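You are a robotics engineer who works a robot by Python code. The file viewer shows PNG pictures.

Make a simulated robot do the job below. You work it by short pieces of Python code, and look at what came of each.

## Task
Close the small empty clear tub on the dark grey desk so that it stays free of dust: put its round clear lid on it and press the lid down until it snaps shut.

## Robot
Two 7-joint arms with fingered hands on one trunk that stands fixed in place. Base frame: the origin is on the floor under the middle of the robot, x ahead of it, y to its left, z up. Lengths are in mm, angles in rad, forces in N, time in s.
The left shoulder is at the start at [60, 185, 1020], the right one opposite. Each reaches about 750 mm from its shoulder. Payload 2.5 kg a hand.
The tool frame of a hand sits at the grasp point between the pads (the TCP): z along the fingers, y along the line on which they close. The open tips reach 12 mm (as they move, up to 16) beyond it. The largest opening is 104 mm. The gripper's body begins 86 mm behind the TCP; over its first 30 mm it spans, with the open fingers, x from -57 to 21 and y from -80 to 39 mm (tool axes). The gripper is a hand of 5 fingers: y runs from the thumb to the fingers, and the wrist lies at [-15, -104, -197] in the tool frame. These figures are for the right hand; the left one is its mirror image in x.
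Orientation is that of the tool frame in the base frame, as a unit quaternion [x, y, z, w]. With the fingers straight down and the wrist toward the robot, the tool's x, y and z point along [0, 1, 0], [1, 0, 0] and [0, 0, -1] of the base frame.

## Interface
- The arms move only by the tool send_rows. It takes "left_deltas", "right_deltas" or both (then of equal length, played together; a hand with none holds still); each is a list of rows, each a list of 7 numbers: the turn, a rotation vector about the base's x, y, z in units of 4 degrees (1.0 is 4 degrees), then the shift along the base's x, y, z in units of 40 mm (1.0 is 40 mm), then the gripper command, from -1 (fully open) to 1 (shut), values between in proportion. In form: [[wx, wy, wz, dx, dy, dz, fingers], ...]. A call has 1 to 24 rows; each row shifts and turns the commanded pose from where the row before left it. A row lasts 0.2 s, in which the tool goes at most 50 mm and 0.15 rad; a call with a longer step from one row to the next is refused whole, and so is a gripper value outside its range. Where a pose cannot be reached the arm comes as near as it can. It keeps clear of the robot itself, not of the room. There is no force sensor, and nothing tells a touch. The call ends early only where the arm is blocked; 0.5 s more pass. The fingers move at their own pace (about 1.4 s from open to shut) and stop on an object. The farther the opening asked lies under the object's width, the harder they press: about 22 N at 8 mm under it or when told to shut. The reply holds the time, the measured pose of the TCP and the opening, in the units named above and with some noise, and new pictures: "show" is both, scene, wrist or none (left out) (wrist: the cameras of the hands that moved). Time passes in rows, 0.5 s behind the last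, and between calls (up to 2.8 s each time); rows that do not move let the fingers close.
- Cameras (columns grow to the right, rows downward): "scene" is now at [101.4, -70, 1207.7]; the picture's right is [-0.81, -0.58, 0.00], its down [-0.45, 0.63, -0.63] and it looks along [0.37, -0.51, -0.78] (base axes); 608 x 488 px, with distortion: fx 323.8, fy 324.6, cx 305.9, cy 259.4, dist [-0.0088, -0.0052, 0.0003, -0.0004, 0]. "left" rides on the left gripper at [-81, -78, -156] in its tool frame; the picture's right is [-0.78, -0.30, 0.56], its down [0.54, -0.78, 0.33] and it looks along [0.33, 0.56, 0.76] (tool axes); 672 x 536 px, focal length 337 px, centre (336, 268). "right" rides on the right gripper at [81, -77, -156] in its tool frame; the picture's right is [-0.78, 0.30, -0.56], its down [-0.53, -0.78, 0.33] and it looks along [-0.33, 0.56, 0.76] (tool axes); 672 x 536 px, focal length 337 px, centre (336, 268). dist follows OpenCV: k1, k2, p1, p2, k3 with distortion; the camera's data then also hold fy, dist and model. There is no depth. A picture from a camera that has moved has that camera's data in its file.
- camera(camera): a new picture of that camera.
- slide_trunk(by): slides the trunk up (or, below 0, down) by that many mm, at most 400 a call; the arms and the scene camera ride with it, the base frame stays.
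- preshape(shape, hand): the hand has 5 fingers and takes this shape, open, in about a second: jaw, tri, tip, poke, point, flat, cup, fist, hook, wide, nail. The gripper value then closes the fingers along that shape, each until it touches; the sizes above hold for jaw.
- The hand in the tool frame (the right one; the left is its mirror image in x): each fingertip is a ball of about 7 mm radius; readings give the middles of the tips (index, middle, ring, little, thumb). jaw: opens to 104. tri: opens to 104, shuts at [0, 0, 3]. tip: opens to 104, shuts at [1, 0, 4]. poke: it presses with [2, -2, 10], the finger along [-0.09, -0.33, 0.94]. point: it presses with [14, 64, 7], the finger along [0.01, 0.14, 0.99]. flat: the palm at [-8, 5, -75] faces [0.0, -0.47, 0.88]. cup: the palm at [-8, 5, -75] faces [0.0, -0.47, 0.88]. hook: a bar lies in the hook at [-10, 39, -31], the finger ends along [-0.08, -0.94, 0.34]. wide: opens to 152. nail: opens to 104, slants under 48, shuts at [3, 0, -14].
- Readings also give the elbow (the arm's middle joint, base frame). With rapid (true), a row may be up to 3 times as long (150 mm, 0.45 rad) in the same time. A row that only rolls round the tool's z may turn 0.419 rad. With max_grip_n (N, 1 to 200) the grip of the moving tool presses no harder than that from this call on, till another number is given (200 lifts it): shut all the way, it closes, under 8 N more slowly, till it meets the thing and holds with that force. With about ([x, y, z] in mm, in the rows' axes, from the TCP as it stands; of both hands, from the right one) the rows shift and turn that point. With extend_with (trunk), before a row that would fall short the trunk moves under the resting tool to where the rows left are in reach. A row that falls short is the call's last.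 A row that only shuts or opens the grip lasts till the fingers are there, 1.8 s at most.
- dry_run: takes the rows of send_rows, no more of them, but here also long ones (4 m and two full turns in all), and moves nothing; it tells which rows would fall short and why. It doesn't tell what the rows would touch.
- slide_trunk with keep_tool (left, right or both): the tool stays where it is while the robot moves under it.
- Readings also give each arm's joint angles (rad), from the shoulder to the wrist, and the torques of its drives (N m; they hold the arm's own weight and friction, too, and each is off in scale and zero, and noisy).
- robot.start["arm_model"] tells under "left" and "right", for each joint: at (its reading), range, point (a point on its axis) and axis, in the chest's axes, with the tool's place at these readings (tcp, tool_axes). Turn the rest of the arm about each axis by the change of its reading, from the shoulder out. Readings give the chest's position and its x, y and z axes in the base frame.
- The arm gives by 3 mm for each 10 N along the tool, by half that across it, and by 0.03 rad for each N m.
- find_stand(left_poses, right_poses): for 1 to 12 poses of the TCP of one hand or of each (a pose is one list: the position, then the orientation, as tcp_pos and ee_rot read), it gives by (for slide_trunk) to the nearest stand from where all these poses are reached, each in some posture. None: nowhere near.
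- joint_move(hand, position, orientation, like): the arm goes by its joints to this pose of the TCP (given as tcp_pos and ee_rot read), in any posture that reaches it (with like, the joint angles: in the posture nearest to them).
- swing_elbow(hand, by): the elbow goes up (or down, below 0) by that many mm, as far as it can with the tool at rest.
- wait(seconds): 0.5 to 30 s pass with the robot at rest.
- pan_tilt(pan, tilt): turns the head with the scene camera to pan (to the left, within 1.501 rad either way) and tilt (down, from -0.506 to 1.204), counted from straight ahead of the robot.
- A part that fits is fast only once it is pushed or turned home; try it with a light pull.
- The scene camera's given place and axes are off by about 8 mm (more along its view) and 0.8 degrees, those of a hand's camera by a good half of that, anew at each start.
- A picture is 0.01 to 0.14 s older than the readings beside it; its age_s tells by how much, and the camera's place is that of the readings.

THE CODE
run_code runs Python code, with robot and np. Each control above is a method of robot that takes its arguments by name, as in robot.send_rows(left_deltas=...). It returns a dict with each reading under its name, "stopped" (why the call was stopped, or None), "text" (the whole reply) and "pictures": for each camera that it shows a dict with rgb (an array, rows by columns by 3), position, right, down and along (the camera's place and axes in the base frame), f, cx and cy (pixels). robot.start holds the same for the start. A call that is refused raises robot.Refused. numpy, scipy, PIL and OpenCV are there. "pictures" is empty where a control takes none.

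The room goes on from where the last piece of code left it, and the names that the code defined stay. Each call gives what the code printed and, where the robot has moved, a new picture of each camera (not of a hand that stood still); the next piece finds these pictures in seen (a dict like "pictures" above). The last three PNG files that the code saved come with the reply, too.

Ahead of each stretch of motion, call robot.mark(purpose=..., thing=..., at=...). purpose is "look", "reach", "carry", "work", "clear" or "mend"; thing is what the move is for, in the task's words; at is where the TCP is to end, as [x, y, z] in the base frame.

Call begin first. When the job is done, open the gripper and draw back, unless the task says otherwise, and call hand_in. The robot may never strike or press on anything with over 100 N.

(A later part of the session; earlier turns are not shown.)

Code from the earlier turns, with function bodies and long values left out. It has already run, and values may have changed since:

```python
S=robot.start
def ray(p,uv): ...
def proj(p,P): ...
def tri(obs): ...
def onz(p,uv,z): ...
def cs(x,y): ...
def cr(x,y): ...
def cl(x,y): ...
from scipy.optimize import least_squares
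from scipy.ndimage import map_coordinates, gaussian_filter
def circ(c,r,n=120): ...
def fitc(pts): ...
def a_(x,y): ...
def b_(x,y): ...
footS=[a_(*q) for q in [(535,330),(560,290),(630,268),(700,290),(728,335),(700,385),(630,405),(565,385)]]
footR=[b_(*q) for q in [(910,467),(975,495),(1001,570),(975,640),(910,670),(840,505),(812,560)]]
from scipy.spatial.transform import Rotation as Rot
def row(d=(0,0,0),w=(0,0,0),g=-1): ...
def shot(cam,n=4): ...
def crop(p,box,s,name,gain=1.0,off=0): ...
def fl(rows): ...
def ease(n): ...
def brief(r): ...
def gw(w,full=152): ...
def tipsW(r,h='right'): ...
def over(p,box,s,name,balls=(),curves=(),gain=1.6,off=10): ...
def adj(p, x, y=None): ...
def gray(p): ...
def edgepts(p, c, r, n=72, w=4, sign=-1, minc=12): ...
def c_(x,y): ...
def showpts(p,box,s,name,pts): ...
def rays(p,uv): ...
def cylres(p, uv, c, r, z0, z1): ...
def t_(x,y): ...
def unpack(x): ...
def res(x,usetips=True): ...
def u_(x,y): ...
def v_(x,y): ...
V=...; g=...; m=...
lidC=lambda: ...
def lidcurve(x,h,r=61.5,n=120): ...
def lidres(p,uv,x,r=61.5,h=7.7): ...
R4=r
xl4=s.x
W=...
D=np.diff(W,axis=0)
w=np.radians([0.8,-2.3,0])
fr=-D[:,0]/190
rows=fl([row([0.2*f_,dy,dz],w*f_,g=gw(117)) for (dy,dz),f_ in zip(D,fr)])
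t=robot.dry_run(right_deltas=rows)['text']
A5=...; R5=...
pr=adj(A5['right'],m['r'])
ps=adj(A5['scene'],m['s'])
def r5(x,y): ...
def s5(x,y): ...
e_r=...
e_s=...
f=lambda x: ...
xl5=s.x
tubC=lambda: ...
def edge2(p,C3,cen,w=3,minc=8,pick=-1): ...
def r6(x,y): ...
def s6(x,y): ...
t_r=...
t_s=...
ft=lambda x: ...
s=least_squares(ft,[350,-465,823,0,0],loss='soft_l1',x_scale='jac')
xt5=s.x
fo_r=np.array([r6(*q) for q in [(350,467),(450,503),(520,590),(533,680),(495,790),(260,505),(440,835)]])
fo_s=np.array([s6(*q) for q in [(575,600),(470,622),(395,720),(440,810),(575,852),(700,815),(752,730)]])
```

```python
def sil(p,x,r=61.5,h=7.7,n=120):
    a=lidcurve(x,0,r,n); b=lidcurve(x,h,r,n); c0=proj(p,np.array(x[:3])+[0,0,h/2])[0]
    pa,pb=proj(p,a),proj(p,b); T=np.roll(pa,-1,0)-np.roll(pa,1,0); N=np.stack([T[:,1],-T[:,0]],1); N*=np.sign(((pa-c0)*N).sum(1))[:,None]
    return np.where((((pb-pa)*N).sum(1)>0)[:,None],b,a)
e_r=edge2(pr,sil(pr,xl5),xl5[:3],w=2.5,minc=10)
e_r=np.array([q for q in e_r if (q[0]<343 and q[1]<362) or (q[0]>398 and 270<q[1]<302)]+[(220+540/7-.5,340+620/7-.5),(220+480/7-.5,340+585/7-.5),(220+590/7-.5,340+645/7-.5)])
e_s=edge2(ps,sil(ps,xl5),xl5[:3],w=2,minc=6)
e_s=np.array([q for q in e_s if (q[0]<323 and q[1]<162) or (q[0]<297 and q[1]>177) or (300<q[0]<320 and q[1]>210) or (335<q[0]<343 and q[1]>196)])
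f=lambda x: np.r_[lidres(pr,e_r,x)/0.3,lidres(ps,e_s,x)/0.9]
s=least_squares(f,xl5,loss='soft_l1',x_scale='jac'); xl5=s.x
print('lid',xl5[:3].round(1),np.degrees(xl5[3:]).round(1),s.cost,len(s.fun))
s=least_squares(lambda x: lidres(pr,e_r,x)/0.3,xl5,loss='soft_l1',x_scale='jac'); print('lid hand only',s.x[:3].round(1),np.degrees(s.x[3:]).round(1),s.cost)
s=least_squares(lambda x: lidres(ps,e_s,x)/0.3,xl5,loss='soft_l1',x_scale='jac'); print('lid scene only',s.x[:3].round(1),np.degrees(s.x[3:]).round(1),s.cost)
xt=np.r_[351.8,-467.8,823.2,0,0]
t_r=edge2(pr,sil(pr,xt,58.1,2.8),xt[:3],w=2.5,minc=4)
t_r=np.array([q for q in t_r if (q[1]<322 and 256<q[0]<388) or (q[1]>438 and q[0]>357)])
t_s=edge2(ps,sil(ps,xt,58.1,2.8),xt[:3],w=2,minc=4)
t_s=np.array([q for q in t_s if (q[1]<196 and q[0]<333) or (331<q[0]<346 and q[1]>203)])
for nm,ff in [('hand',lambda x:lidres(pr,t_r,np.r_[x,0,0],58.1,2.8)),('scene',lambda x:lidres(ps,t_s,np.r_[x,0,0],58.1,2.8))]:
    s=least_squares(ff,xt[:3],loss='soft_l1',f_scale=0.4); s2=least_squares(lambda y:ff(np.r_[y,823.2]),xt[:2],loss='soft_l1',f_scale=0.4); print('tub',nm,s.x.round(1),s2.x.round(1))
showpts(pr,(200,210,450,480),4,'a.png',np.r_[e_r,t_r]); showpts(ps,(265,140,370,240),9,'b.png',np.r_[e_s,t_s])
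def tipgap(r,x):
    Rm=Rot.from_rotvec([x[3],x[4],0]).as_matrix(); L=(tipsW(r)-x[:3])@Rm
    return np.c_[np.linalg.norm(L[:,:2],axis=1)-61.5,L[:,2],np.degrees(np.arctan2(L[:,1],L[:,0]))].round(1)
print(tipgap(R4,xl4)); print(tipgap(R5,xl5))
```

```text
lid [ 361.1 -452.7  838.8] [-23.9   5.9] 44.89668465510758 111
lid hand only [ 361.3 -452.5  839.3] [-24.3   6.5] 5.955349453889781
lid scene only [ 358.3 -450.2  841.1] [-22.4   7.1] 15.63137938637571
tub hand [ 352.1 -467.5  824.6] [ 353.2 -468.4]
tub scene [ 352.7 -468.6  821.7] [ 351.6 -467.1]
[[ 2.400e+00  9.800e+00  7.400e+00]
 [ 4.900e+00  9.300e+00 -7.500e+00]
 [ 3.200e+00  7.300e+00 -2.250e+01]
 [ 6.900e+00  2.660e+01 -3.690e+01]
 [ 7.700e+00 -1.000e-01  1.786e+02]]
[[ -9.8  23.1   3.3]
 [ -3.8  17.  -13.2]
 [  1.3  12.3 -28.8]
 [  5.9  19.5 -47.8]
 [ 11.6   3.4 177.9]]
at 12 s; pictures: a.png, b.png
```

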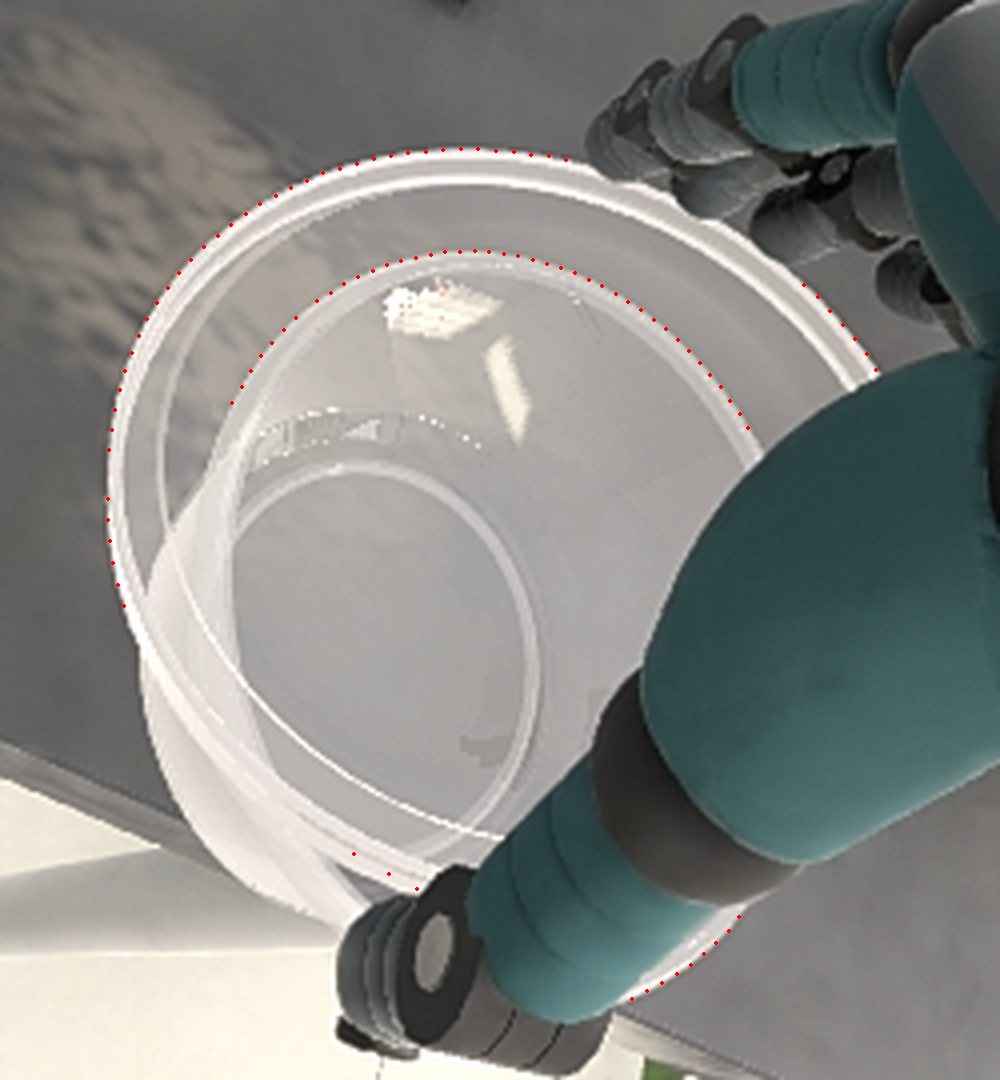

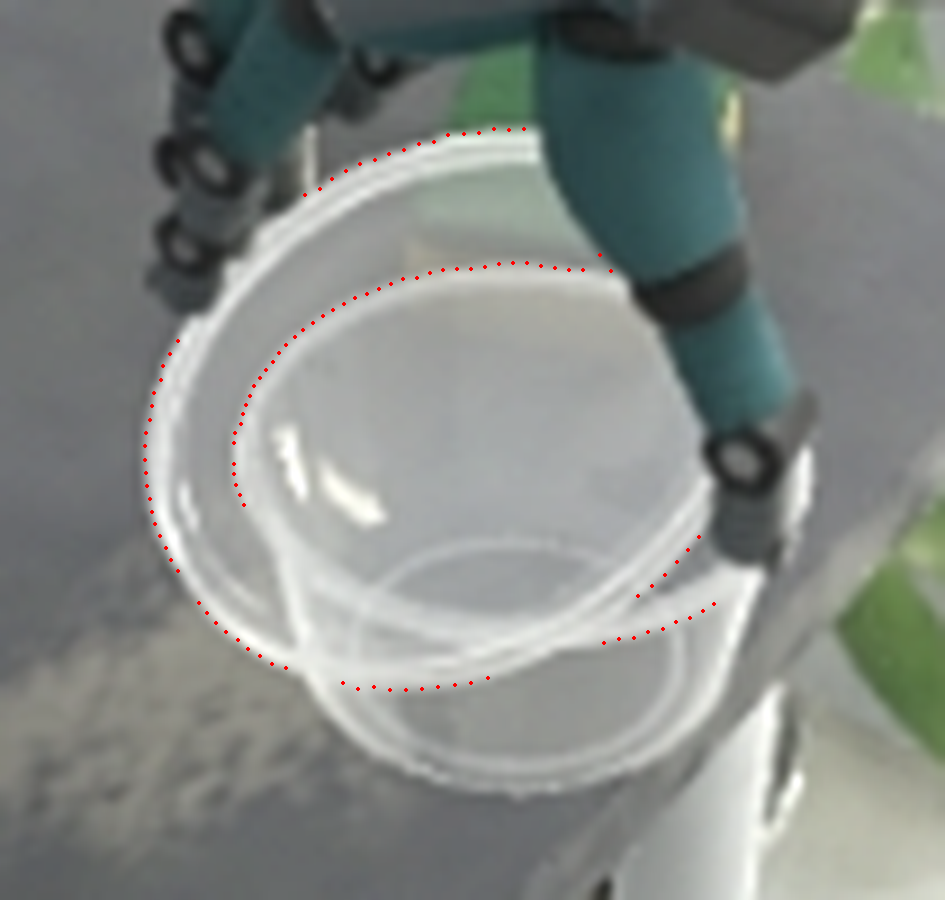

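```python
chk=robot.camera(camera='right')['pictures']['right']
print('change since last',np.abs(gaussian_filter(gray(chk),1)-gaussian_filter(gray(A5['right']),1))[230:470,220:430].max())
c0=np.array([360,-451.7,839.8]); tcp=np.array([354.5,-447.9,850.3])
w=np.radians([23.5,-6.2,0]); dl=np.array([-8.3,-15.6,-11.0])
fr=np.cumsum([0.08,0.14,0.17,0.17,0.16,0.13,0.09,0.05,0.01]); fx=np.cumsum([0.02,0.08,0.15,0.18,0.19,0.17,0.12,0.07,0.02]); fz=np.cumsum([0,0.04,0.09,0.13,0.17,0.19,0.17,0.13,0.08])
rows=[]; pp=tcp; fp=0
for a,b,c in zip(fr,fx,fz):
    pn=c0+dl*[b,b,c]+Rot.from_rotvec(w*a).apply(tcp-c0)
    rows.append(row(pn-pp,w*(a-fp),g=gw(117))); pp=pn; fp=a
rows=fl(rows); print(pp)
t=robot.dry_run(right_deltas=rows)['text']; print(t)
```

```text
change since last 2.7272706431716927
[ 345.04621009 -467.87323597  839.3042125 ]
every row is in reach
right fingertips at the last pose, as now bent (base frame): [[402.0, -465.0, 850.0], [406.0, -481.0, 844.0], [405.0, -498.0, 840.0], [395.0, -518.0, 847.0], [278.0, -466.0, 830.0]]
at 12 s; pictures: scene
```

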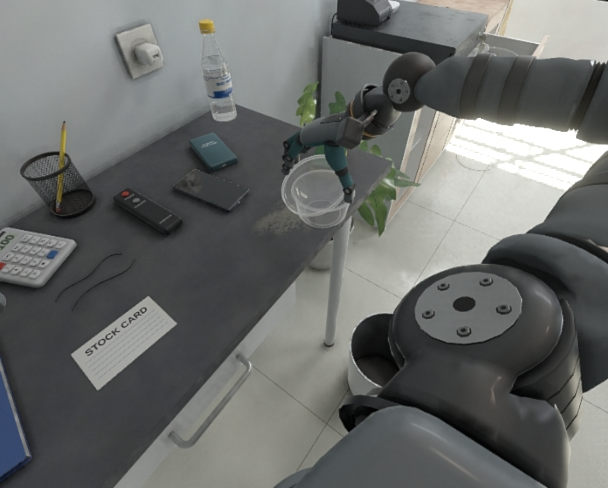

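```python
robot.mark(purpose='mend',thing='round clear lid',at=[345,-468,839])
r=robot.send_rows(right_deltas=rows); brief(r); R6=r
A6={c:shot(c,4) for c in ['scene','right']}
print(tipsW(r).round(1))
pr=adj(A6['right'],m['r']); ps=adj(A6['scene'],m['s'])
xe=np.r_[351.7,-467.3,828.8,0,0]; xt=np.r_[352.1,-467.5,824.2,0,0]
over(pr,(200,210,450,500),4,'a.png',curves=[lidcurve(xe,0),lidcurve(xe,7.7),lidcurve(xt,2.8,58.1)],gain=1.4)
crop(ps,(270,145,370,245),10,'b.png',1.8,30)
```

```text
time 14.2
stopped None
right_tcp_pos [342.3, -468.7, 840.2]
right_ee_rot [0.692, 0.685, 0.21, -0.086]
right_gripper_width 116.0
right_fingertips [[6.2, 64.8, -0.9], [-11.1, 65.1, 0.1], [-27.3, 65.9, -2.8], [-43.1, 62.9, -23.0], [0.5, -66.0, -2.0]]
right_joint angles [1.33, 1.96, -1.538, 1.58, 2.498, -0.833, -0.637]
right_joint torques [1.96, 2.54, 5.06, 0.01, 0.63, 0.38, -0.01]
right_elbow [-21.8, -440.7, 1040.0]
chest position [1.9, -2.8, 1021.0]
[[ 405.8 -466.4  854.5]
 [ 406.7 -481.8  846.6]
 [ 407.4 -497.8  842.7]
 [ 401.4 -520.3  853.8]
 [ 277.  -466.   831.1]]
at 14 s; pictures: scene, right, a.png, b.png
```

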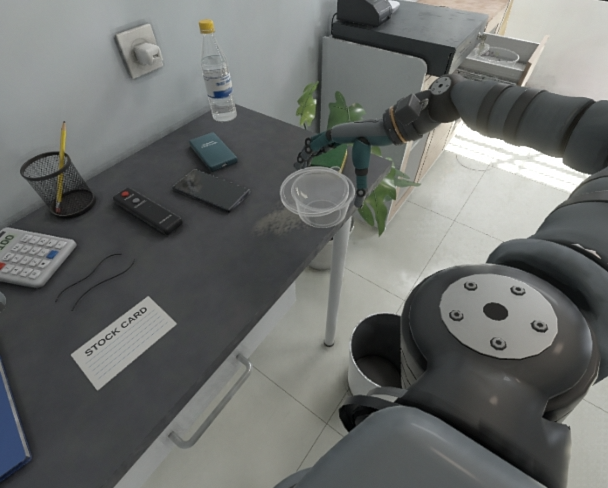

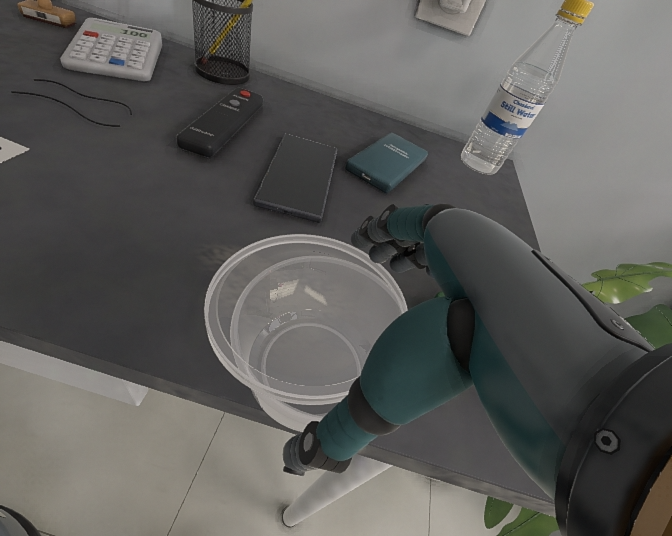

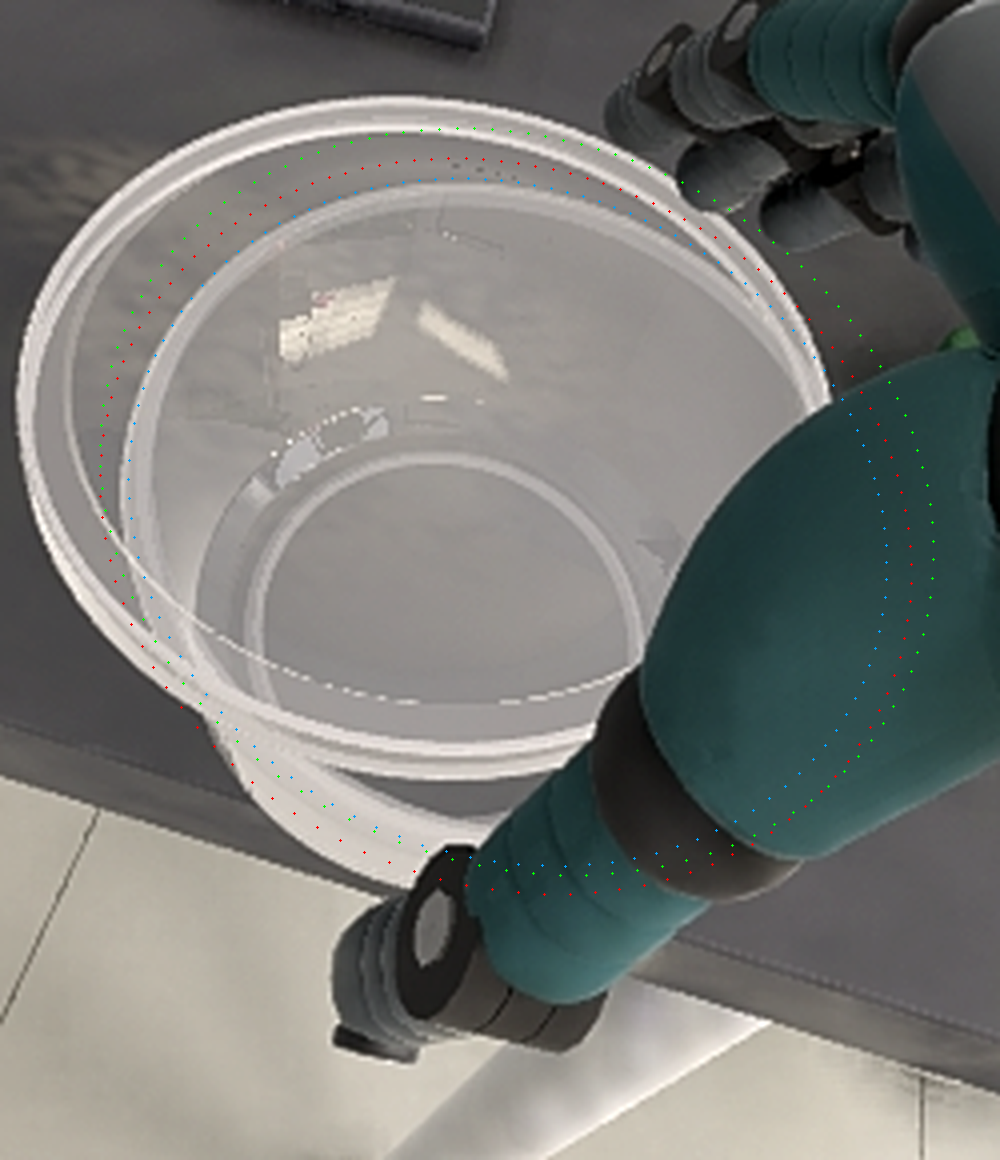

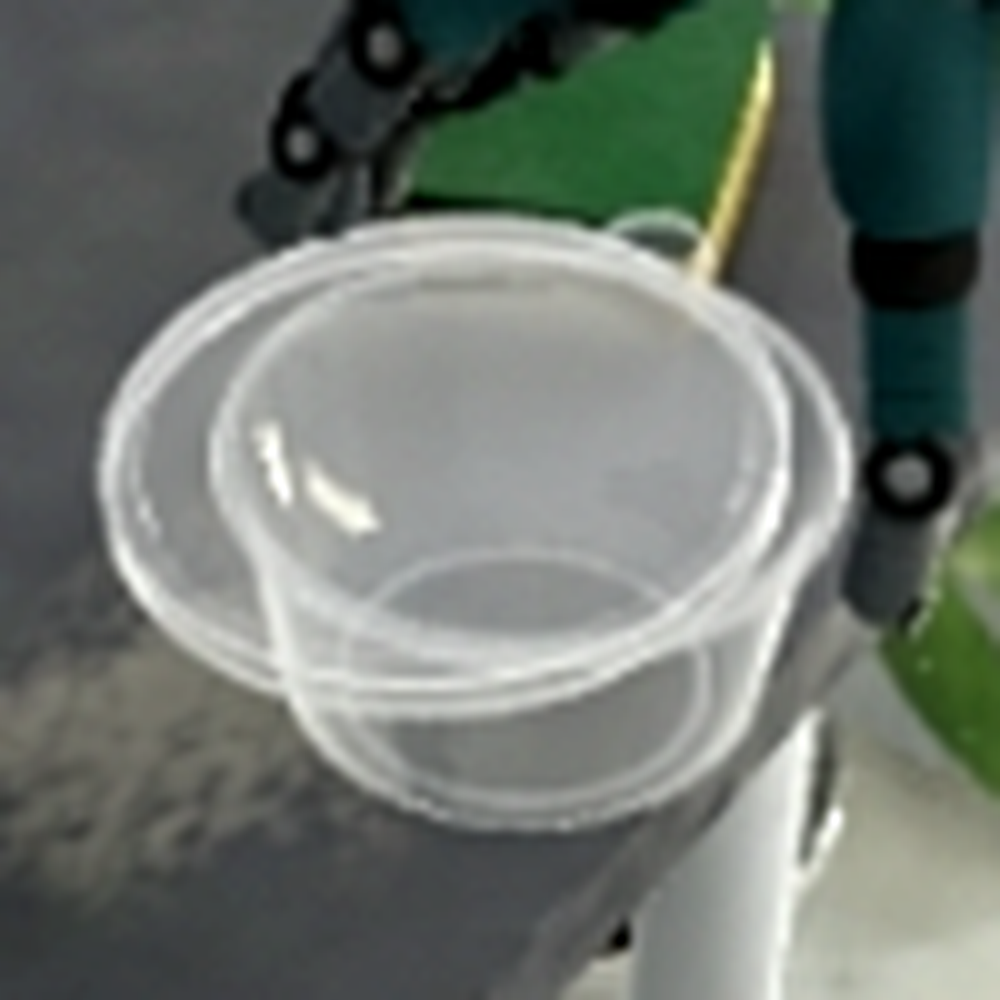

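```python
def s7(x,y): return (270+x/10-.5,145+y/10-.5)
e_r=np.array([r6(*q) for q in [(380,95),(250,115),(120,190),(40,300),(17,400),(45,545),(130,660),(480,778),(560,768),(520,110),(640,155),(800,310),(828,385)]])
e_s=np.array([s7(*q) for q in [(470,212),(340,235),(170,340),(97,470),(140,590),(250,680),(400,718),(560,695),(720,610),(790,470),(600,232)]])
f=lambda x: np.r_[lidres(pr,e_r,x)/0.3,lidres(ps,e_s,x)/0.9]
xl6=least_squares(f,[362,-452,826,0,0],loss='soft_l1',x_scale='jac').x
e_r=edge2(pr,sil(pr,xl6),xl6[:3],w=2.5,minc=10)
e_r=np.array([q for q in e_r if (q[0]<348 and q[1]<385) or (q[0]>390 and 275<q[1]<306) or (295<q[0]<340 and q[1]>395)])
e_s=edge2(ps,sil(ps,xl6),xl6[:3],w=2,minc=6)
e_s=np.array([q for q in e_s if (q[0]<297) or (q[0]<329 and (q[1]>212 or q[1]<172))])
s=least_squares(f,xl6,loss='soft_l1',x_scale='jac'); xl6=s.x
print('lid',xl6[:3].round(1),np.degrees(xl6[3:]).round(1),s.cost,len(s.fun))
s=least_squares(lambda x: lidres(pr,e_r,x)/0.3,xl6,loss='soft_l1',x_scale='jac'); print('lid hand only',s.x[:3].round(1),np.degrees(s.x[3:]).round(1),s.cost); xl6h=s.x
s=least_squares(lambda x: lidres(ps,e_s,x)/0.3,xl6,loss='soft_l1',x_scale='jac'); print('lid scene only',s.x[:3].round(1),np.degrees(s.x[3:]).round(1),s.cost)
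xt=np.r_[351.8,-467.8,823.2,0,0]
t_r=edge2(pr,sil(pr,xt,58.1,2.8),xt[:3],w=2.5,minc=4)
t_r=np.array([q for q in t_r if (q[1]<345 and q[0]<365) or (q[1]>405 and 270<q[0]<300)][:])
t_r=np.array([q for q in t_r if q[1]<345])
t_s=edge2(ps,sil(ps,xt,58.1,2.8),xt[:3],w=2,minc=4)
t_s=np.array([q for q in t_s if (176<q[1]<196 and q[0]<305) or (q[0]>346 and q[1]<199)])
for nm,ff in [('hand',lambda x:lidres(pr,t_r,np.r_[x,0,0],58.1,2.8)),('scene',lambda x:lidres(ps,t_s,np.r_[x,0,0],58.1,2.8))]:
    s=least_squares(ff,xt[:3],loss='soft_l1',f_scale=0.4); s2=least_squares(lambda y:ff(np.r_[y,823.2]),xt[:2],loss='soft_l1',f_scale=0.4); print('tub',nm,s.x.round(1),s2.x.round(1))
showpts(pr,(190,210,450,480),4,'a.png',np.r_[e_r,t_r]); showpts(ps,(265,140,370,240),9,'b.png',np.r_[e_s,t_s])
over(pr,(190,210,450,480),4,'c.png',curves=[lidcurve(xl6h,0),lidcurve(xl6h,7.7),lidcurve(xt,2.8,58.1)],gain=1.4)
print(tipgap(R6,xl6))
```

```text
lid [ 360.5 -451.4  825.6] [-4.4  2.4] 7.371385099684782 149
lid hand only [ 360.6 -451.4  825.4] [-4.5  2.3] 3.4936313244513117
lid scene only [ 359.  -449.9  827.5] [-4.2  2.4] 17.7327193405176
tub hand [ 350.1 -467.4  824.9] [ 351.7 -467. ]
tub scene [ 351.2 -465.9  823.2] [ 351.2 -465.8]
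[[ -14.2   29.5  -21.4]
 [  -6.    20.4  -35.2]
 [   4.9   15.3  -45.8]
 [  19.8   24.5  -60.7]
 [  23.5    0.8 -170. ]]
at 14 s; pictures: a.png, b.png, c.png
```

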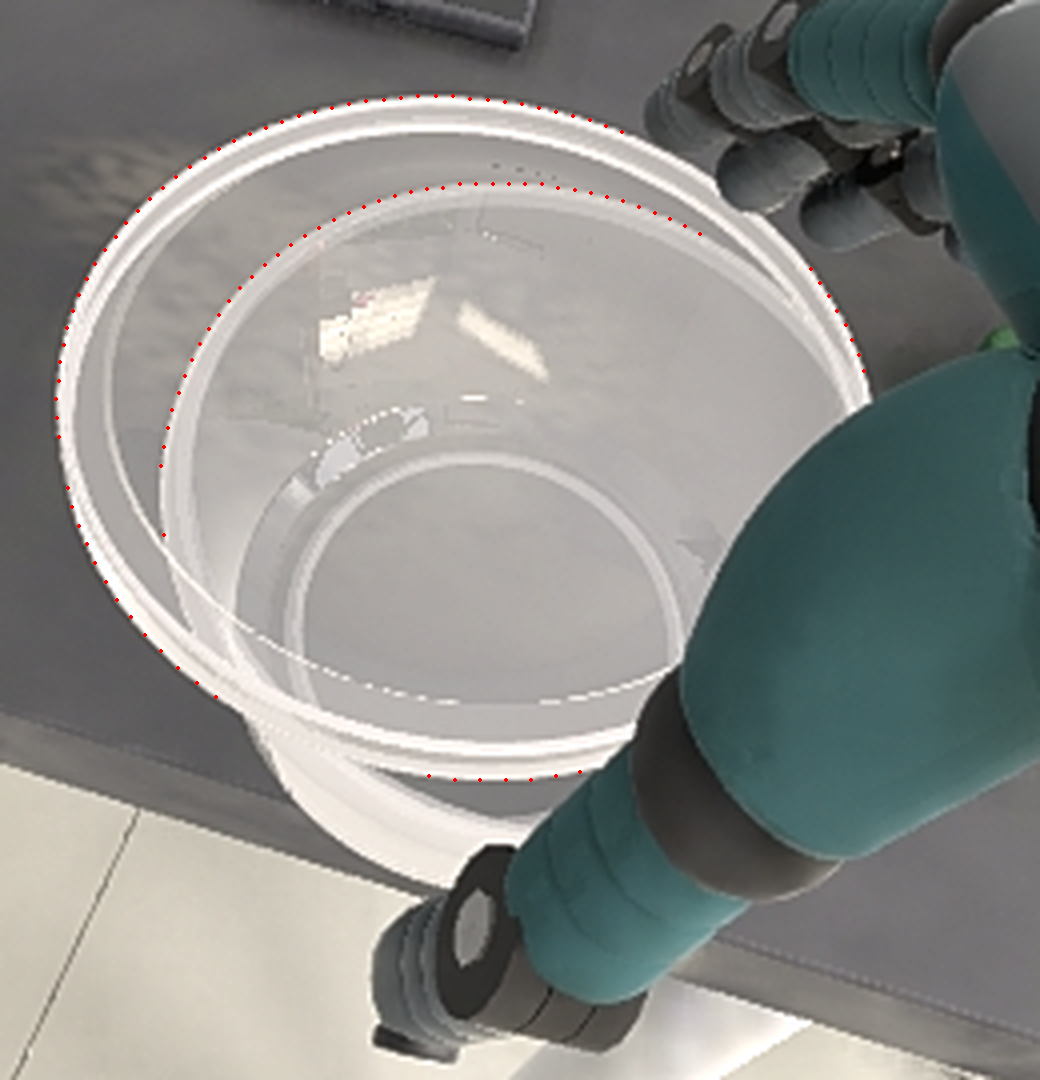

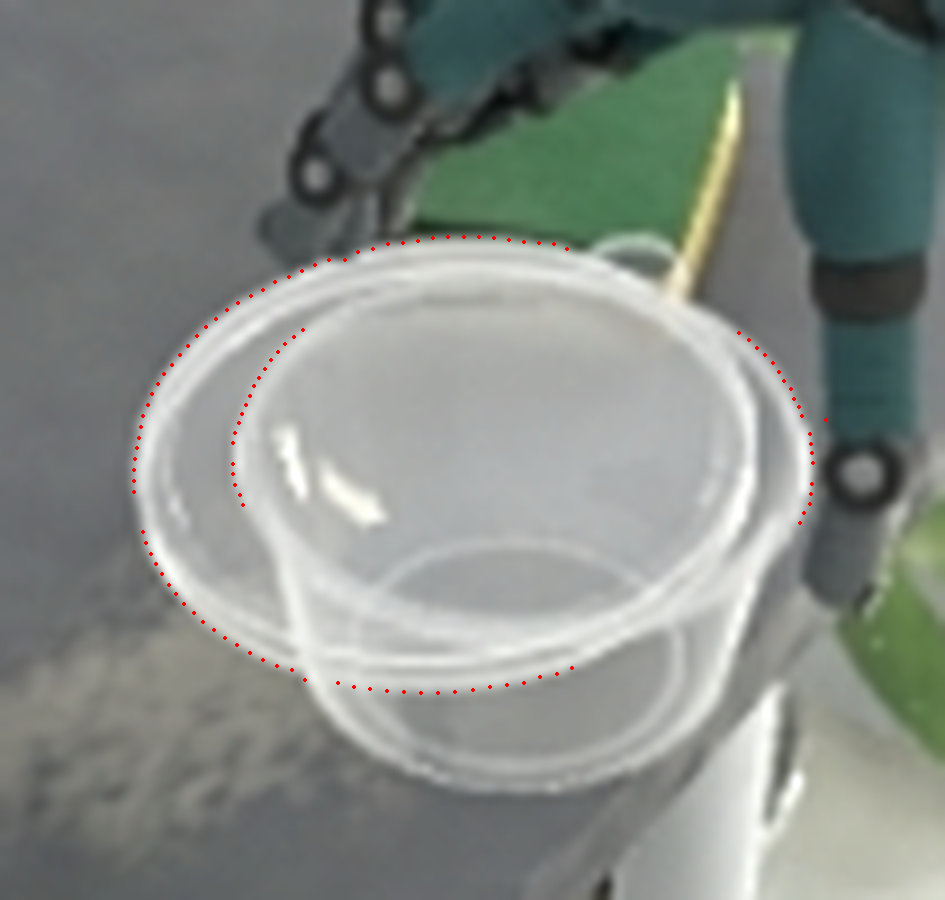

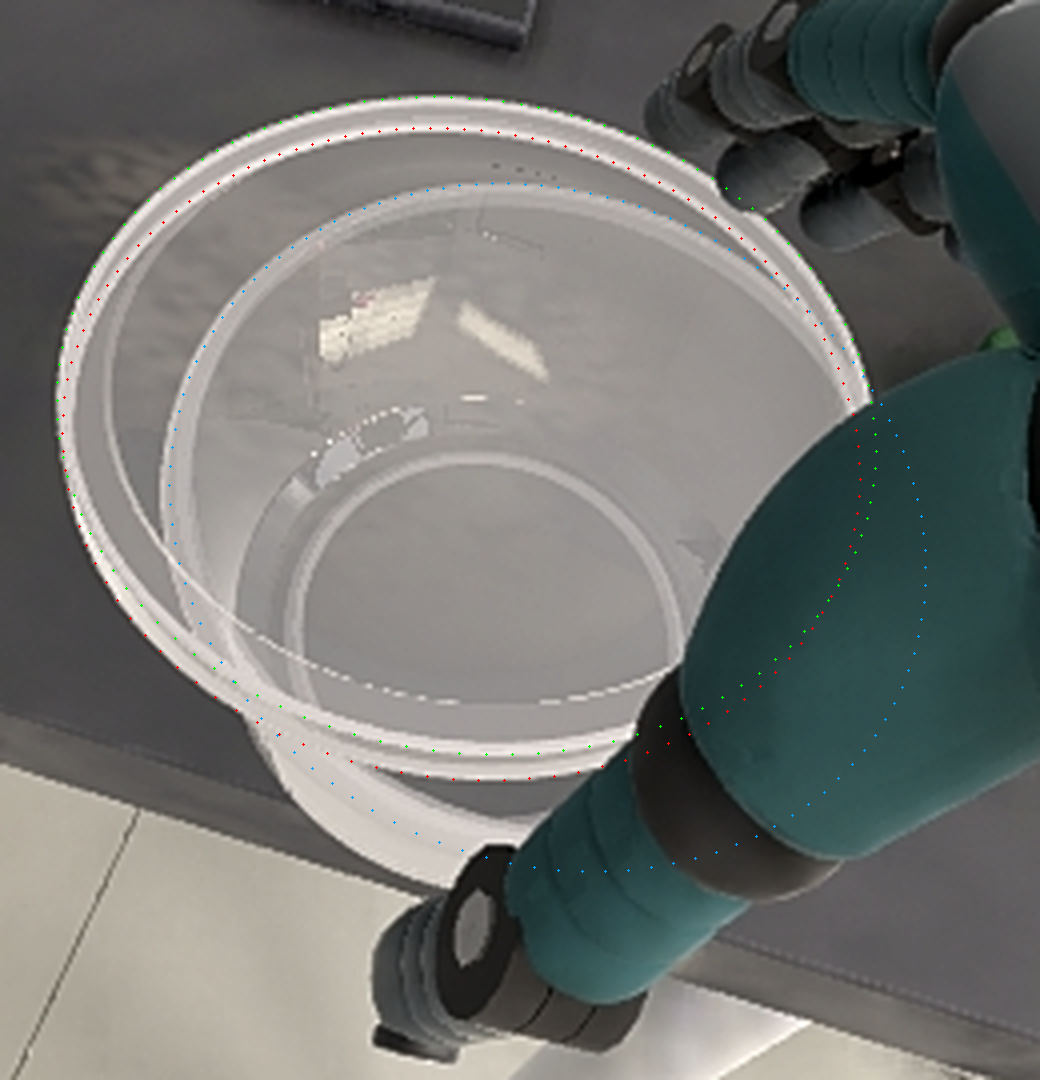

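```python
from scipy.spatial.transform import Slerp
R_down=Rot.from_quat([np.sqrt(.5),np.sqrt(.5),0,0])
# commanded orientation so far
Rcmd=Rot.from_rotvec(np.radians([23.5,-6.2,0]))*Rot.from_rotvec(np.radians([0.8,-2.3,0]))*Rot.from_rotvec(np.radians([0,-2,0]))*Rot.from_quat(S['right_ee_rot'])
Rnow=Rot.from_quat(R6['right_ee_rot']); print('cmd vs read',np.degrees((Rnow*Rcmd.inv()).as_rotvec()).round(2))
Rlid=Rot.from_rotvec([xl6[3],xl6[4],0])
Rg=Rlid*Rot.from_rotvec([0,0,np.radians(-20)])*R_down
pg=xl6[:3]+Rg.apply([2.5,-1.8,0.5])
pnow=np.array(R6['right_tcp_pos']); print(pg, Rg.as_quat())
T138=np.array([[5.4,74.7,-7.4],[-11.5,75.9,-6.8],[-27,76.6,-11.1],[-44,72.1,-32.5],[-0.3,-76.5,-9]]); T116=np.array(R6['right_fingertips'])
wtot=(Rg*Rnow.inv()).as_rotvec(); print(np.degrees(wtot))
fa=[0.04,0.14,0.3,0.5,0.7,0.87,0.97,1,1,1,1]; zz=[845,850,853,853,851,847,842,836,831,827,pg[2]]
rows=[]; pp=pnow; fp=0; tubc=np.array([351.5,-466.8])
for i,(a,z) in enumerate(zip(fa,zz)):
    pn=pnow+(pg-pnow)*a; pn[2]=z; Rn=Rot.from_rotvec(wtot*a)*Rnow
    rows.append(row(pn-pp,wtot*(a-fp),g=gw(137))); pp=pn; fp=a
    k=min(1,i/2); Tp=pn+Rn.apply(T116*(1-k)+T138*k); L=Rlid.inv().apply(Tp-xl6[:3])
    rl=np.linalg.norm(L[:,:2],axis=1)-61.5; dl_=np.hypot(np.maximum(rl,0),np.maximum(np.maximum(L[:,2]-7.7,-L[:,2]),0))-7
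    dt=np.hypot(np.maximum(np.linalg.norm(Tp[:,:2]-tubc,axis=1)-58,0),np.maximum(Tp[:,2]-827,0))-7
    print(i,dl_.round(0),dt.round(0))
rows=fl(rows); print(robot.dry_run(right_deltas=rows)['text'])
```

```text
cmd vs read [-0.29  0.1   0.23]
[ 359.63644758 -448.51326068  824.9369376 ] [ 0.81836943  0.57302845 -0.03900291  0.01971399]
[-26.94299736  15.86476048 -19.21930247]
0 [19. 10.  6. 23. 16.] [25. 17. 14. 28. 12.]
1 [26. 18. 17. 33. 21.] [31. 25. 25. 40. 20.]
2 [30. 24. 26. 43. 27.] [36. 32. 34. 50. 29.]
3 [27. 23. 26. 45. 26.] [34. 31. 34. 52. 30.]
4 [23. 21. 25. 45. 24.] [31. 29. 33. 52. 30.]
5 [18. 17. 23. 42. 21.] [27. 26. 31. 50. 28.]
6 [13. 13. 19. 39. 18.] [24. 22. 27. 46. 25.]
7 [ 8.  9. 15. 34. 14.] [20. 18. 23. 41. 20.]
8 [ 6.  7. 12. 30. 11.] [18. 16. 19. 37. 17.]
9 [ 5.  6. 11. 26. 10.] [16. 14. 17. 33. 15.]
10 [ 5.  6. 10. 25. 10.] [16. 13. 16. 31. 14.]
every row is in reach
right fingertips at the last pose, as now bent (base frame): [[423.0, -465.0, 823.0], [418.0, -481.0, 824.0], [413.0, -497.0, 828.0], [405.0, -508.0, 850.0], [299.0, -425.0, 826.0]]
at 14 s; pictures: scene
```

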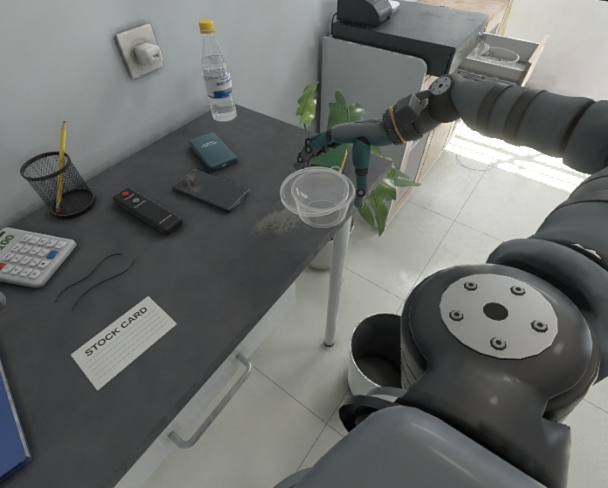

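```python
robot.mark(purpose='mend',thing='round clear lid',at=[float(x) for x in pg.round()])
r=robot.send_rows(right_deltas=rows); brief(r); R7=r
A7={c:shot(c,4) for c in ['scene','right']}
print(tipsW(r).round(1)); np.set_printoptions(suppress=True)
pr=adj(A7['right'],m['r']); ps=adj(A7['scene'],m['s'])
xt=np.r_[351.5,-466.8,824,0,0]
print(tipgap(r,xl6))
over(pr,(190,170,460,520),3,'a.png',balls=tipsW(r),curves=[lidcurve(xl6,0),lidcurve(xl6,7.7),lidcurve(xt,2.8,58.1)],gain=1.4)
over(ps,(260,140,370,245),9,'b.png',balls=tipsW(r),curves=[lidcurve(xl6,0),lidcurve(xl6,7.7),lidcurve(xt,2.8,58.1)],gain=1.6)
```

```text
time 16.9
stopped None
right_tcp_pos [359.5, -447.9, 823.6]
right_ee_rot [0.82, 0.571, -0.035, 0.019]
right_gripper_width 137.1
right_fingertips [[5.8, 75.0, -8.4], [-11.0, 76.0, -6.7], [-28.1, 76.3, -9.9], [-44.5, 70.6, -29.9], [0.2, -75.7, -7.9]]
right_joint angles [0.632, 1.962, -0.862, 2.079, 1.216, -0.801, 0.829]
right_joint torques [3.77, 7.58, 4.38, -0.56, -0.57, 0.58, 0.08]
right_elbow [15.5, -441.0, 1100.2]
chest position [2.1, -2.4, 1021.0]
[[ 432.1 -467.9  830.9]
 [ 427.2 -484.1  830.5]
 [ 421.7 -500.   835. ]
 [ 411.4 -511.9  856.3]
 [ 288.9 -420.9  832.1]]
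[[ 11.9   6.9 -13.4]
 [ 12.8   5.1 -26.4]
 [ 16.7   8.1 -39. ]
 [ 18.5  28.  -51.6]
 [ 16.4   5.9 157.3]]
at 17 s; pictures: scene, right, a.png, b.png
```

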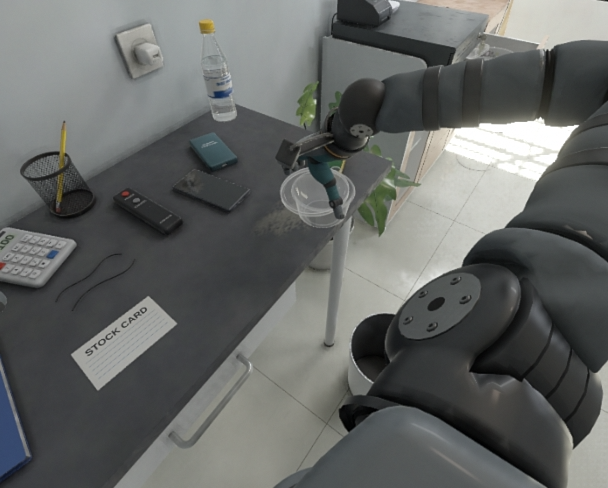

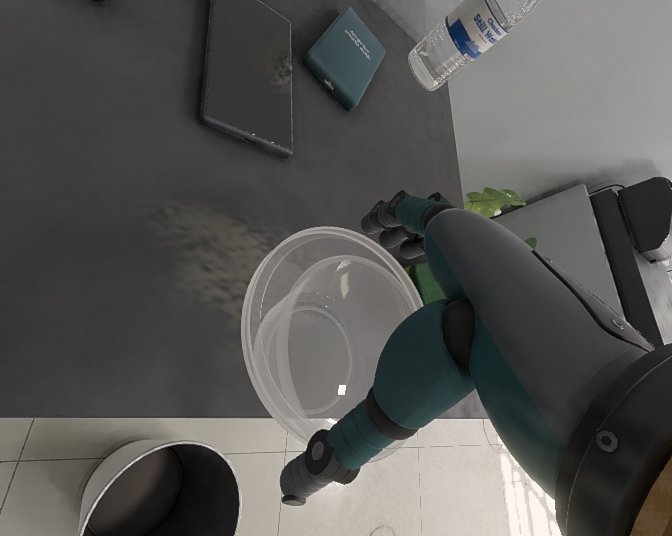

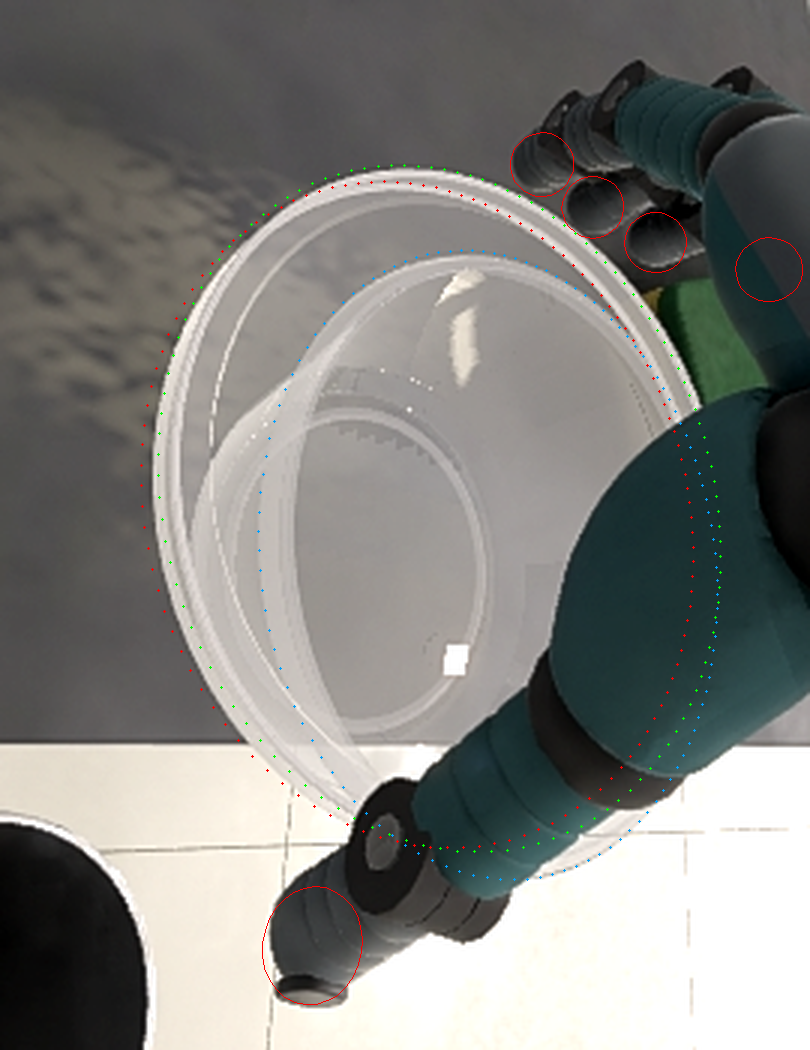

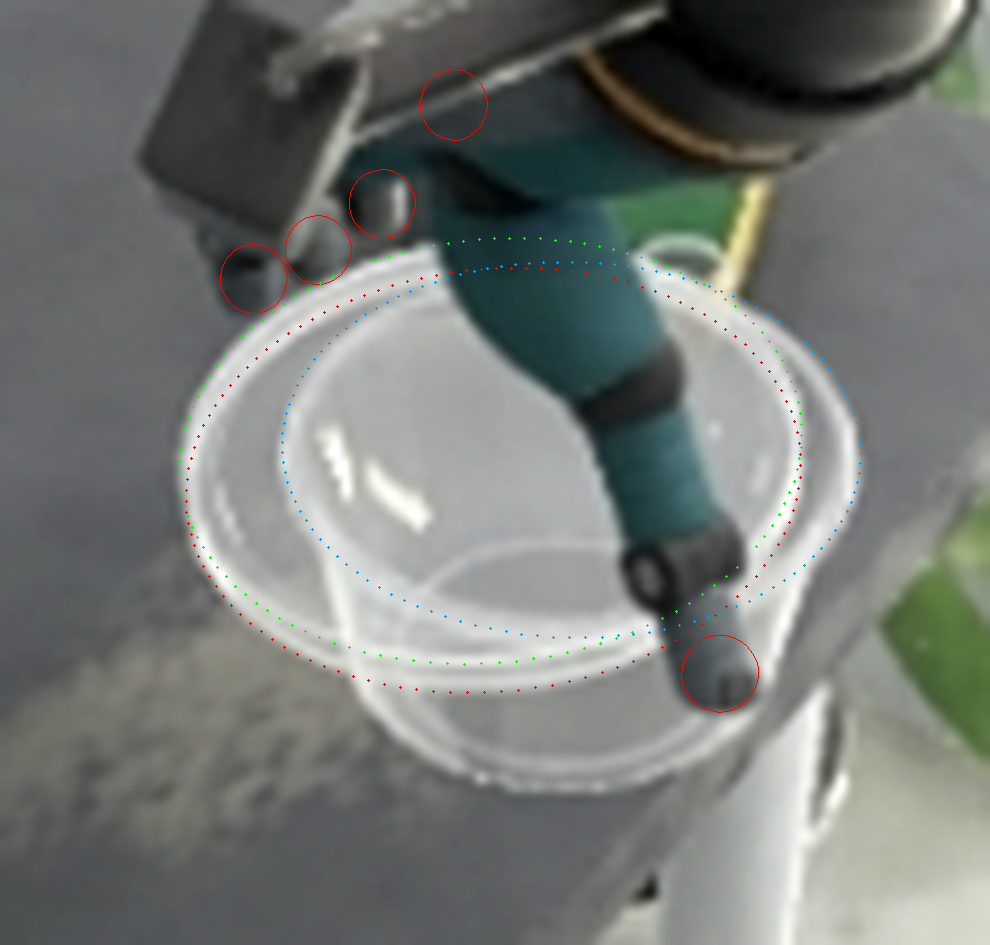

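```python
robot.mark(purpose='mend',thing='round clear lid',at=[360,-448,824])
r=robot.send_rows(right_deltas=fl([row([0.3,-0.7,0],g=gw(126)),row(g=gw(116)),row(g=gw(116))])); brief(r); R8=r
A8={c:shot(c,4) for c in ['scene','right']}
pr=adj(A8['right'],m['r']); ps=adj(A8['scene'],m['s'])
def fitlid(pr,x0,sel,w=4):
    x=np.array(x0)
    for ww in (w,2.5):
        e=edge2(pr,sil(pr,x),x[:3],w=ww,minc=10); e=np.array([q for q in e if sel(q)])
        s=least_squares(lambda y:np.r_[lidres(pr,e,y)/0.3,(y[3:]-np.array(x0)[3:])/0.05],x,loss='soft_l1',x_scale='jac'); x=s.x
    return x,e,s.cost
xl8,e_r,c=fitlid(pr,xl6,lambda q:(q[0]<350 and q[1]<412) or (q[0]>405 and 280<q[1]<303))
print(xl8[:3].round(1),np.degrees(xl8[3:]).round(1),c,len(e_r)); print(tipgap(r,xl8))
over(pr,(210,180,460,500),4,'a.png',curves=[lidcurve(xl8,0),lidcurve(xl8,7.7),lidcurve(xt,2.8,58.1)],gain=1.4)
over(ps,(260,140,370,245),9,'b.png',curves=[lidcurve(xl8,0),lidcurve(xl8,7.7),lidcurve(xt,2.8,58.1)],gain=1.6)
```

```text
time 18.8
stopped None
right_tcp_pos [361.8, -447.0, 824.6]
right_ee_rot [0.82, 0.571, -0.034, 0.02]
right_gripper_width 120.6
right_fingertips [[5.8, 66.9, -1.5], [-11.0, 67.2, -1.0], [-28.3, 63.4, -1.9], [-43.3, 61.2, -21.9], [1.0, -66.4, -1.9]]
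right_joint angles [0.632, 1.958, -0.859, 2.072, 1.22, -0.803, 0.822]
right_joint torques [2.82, 6.85, 3.94, -0.53, -0.36, 0.35, 0.03]
right_elbow [17.3, -439.9, 1096.8]
chest position [2.0, -2.3, 1021.0]
[ 361.9 -454.3  827.9] [-3.9  4.2] 3.0643642488480998 47
[[  4.1   1.4  -9.1]
 [  3.3   0.8 -23.8]
 [  2.9   1.3 -39.6]
 [  6.8  21.1 -52.6]
 [  7.9  -3.5 152.9]]
at 19 s; pictures: scene, right, a.png, b.png
```

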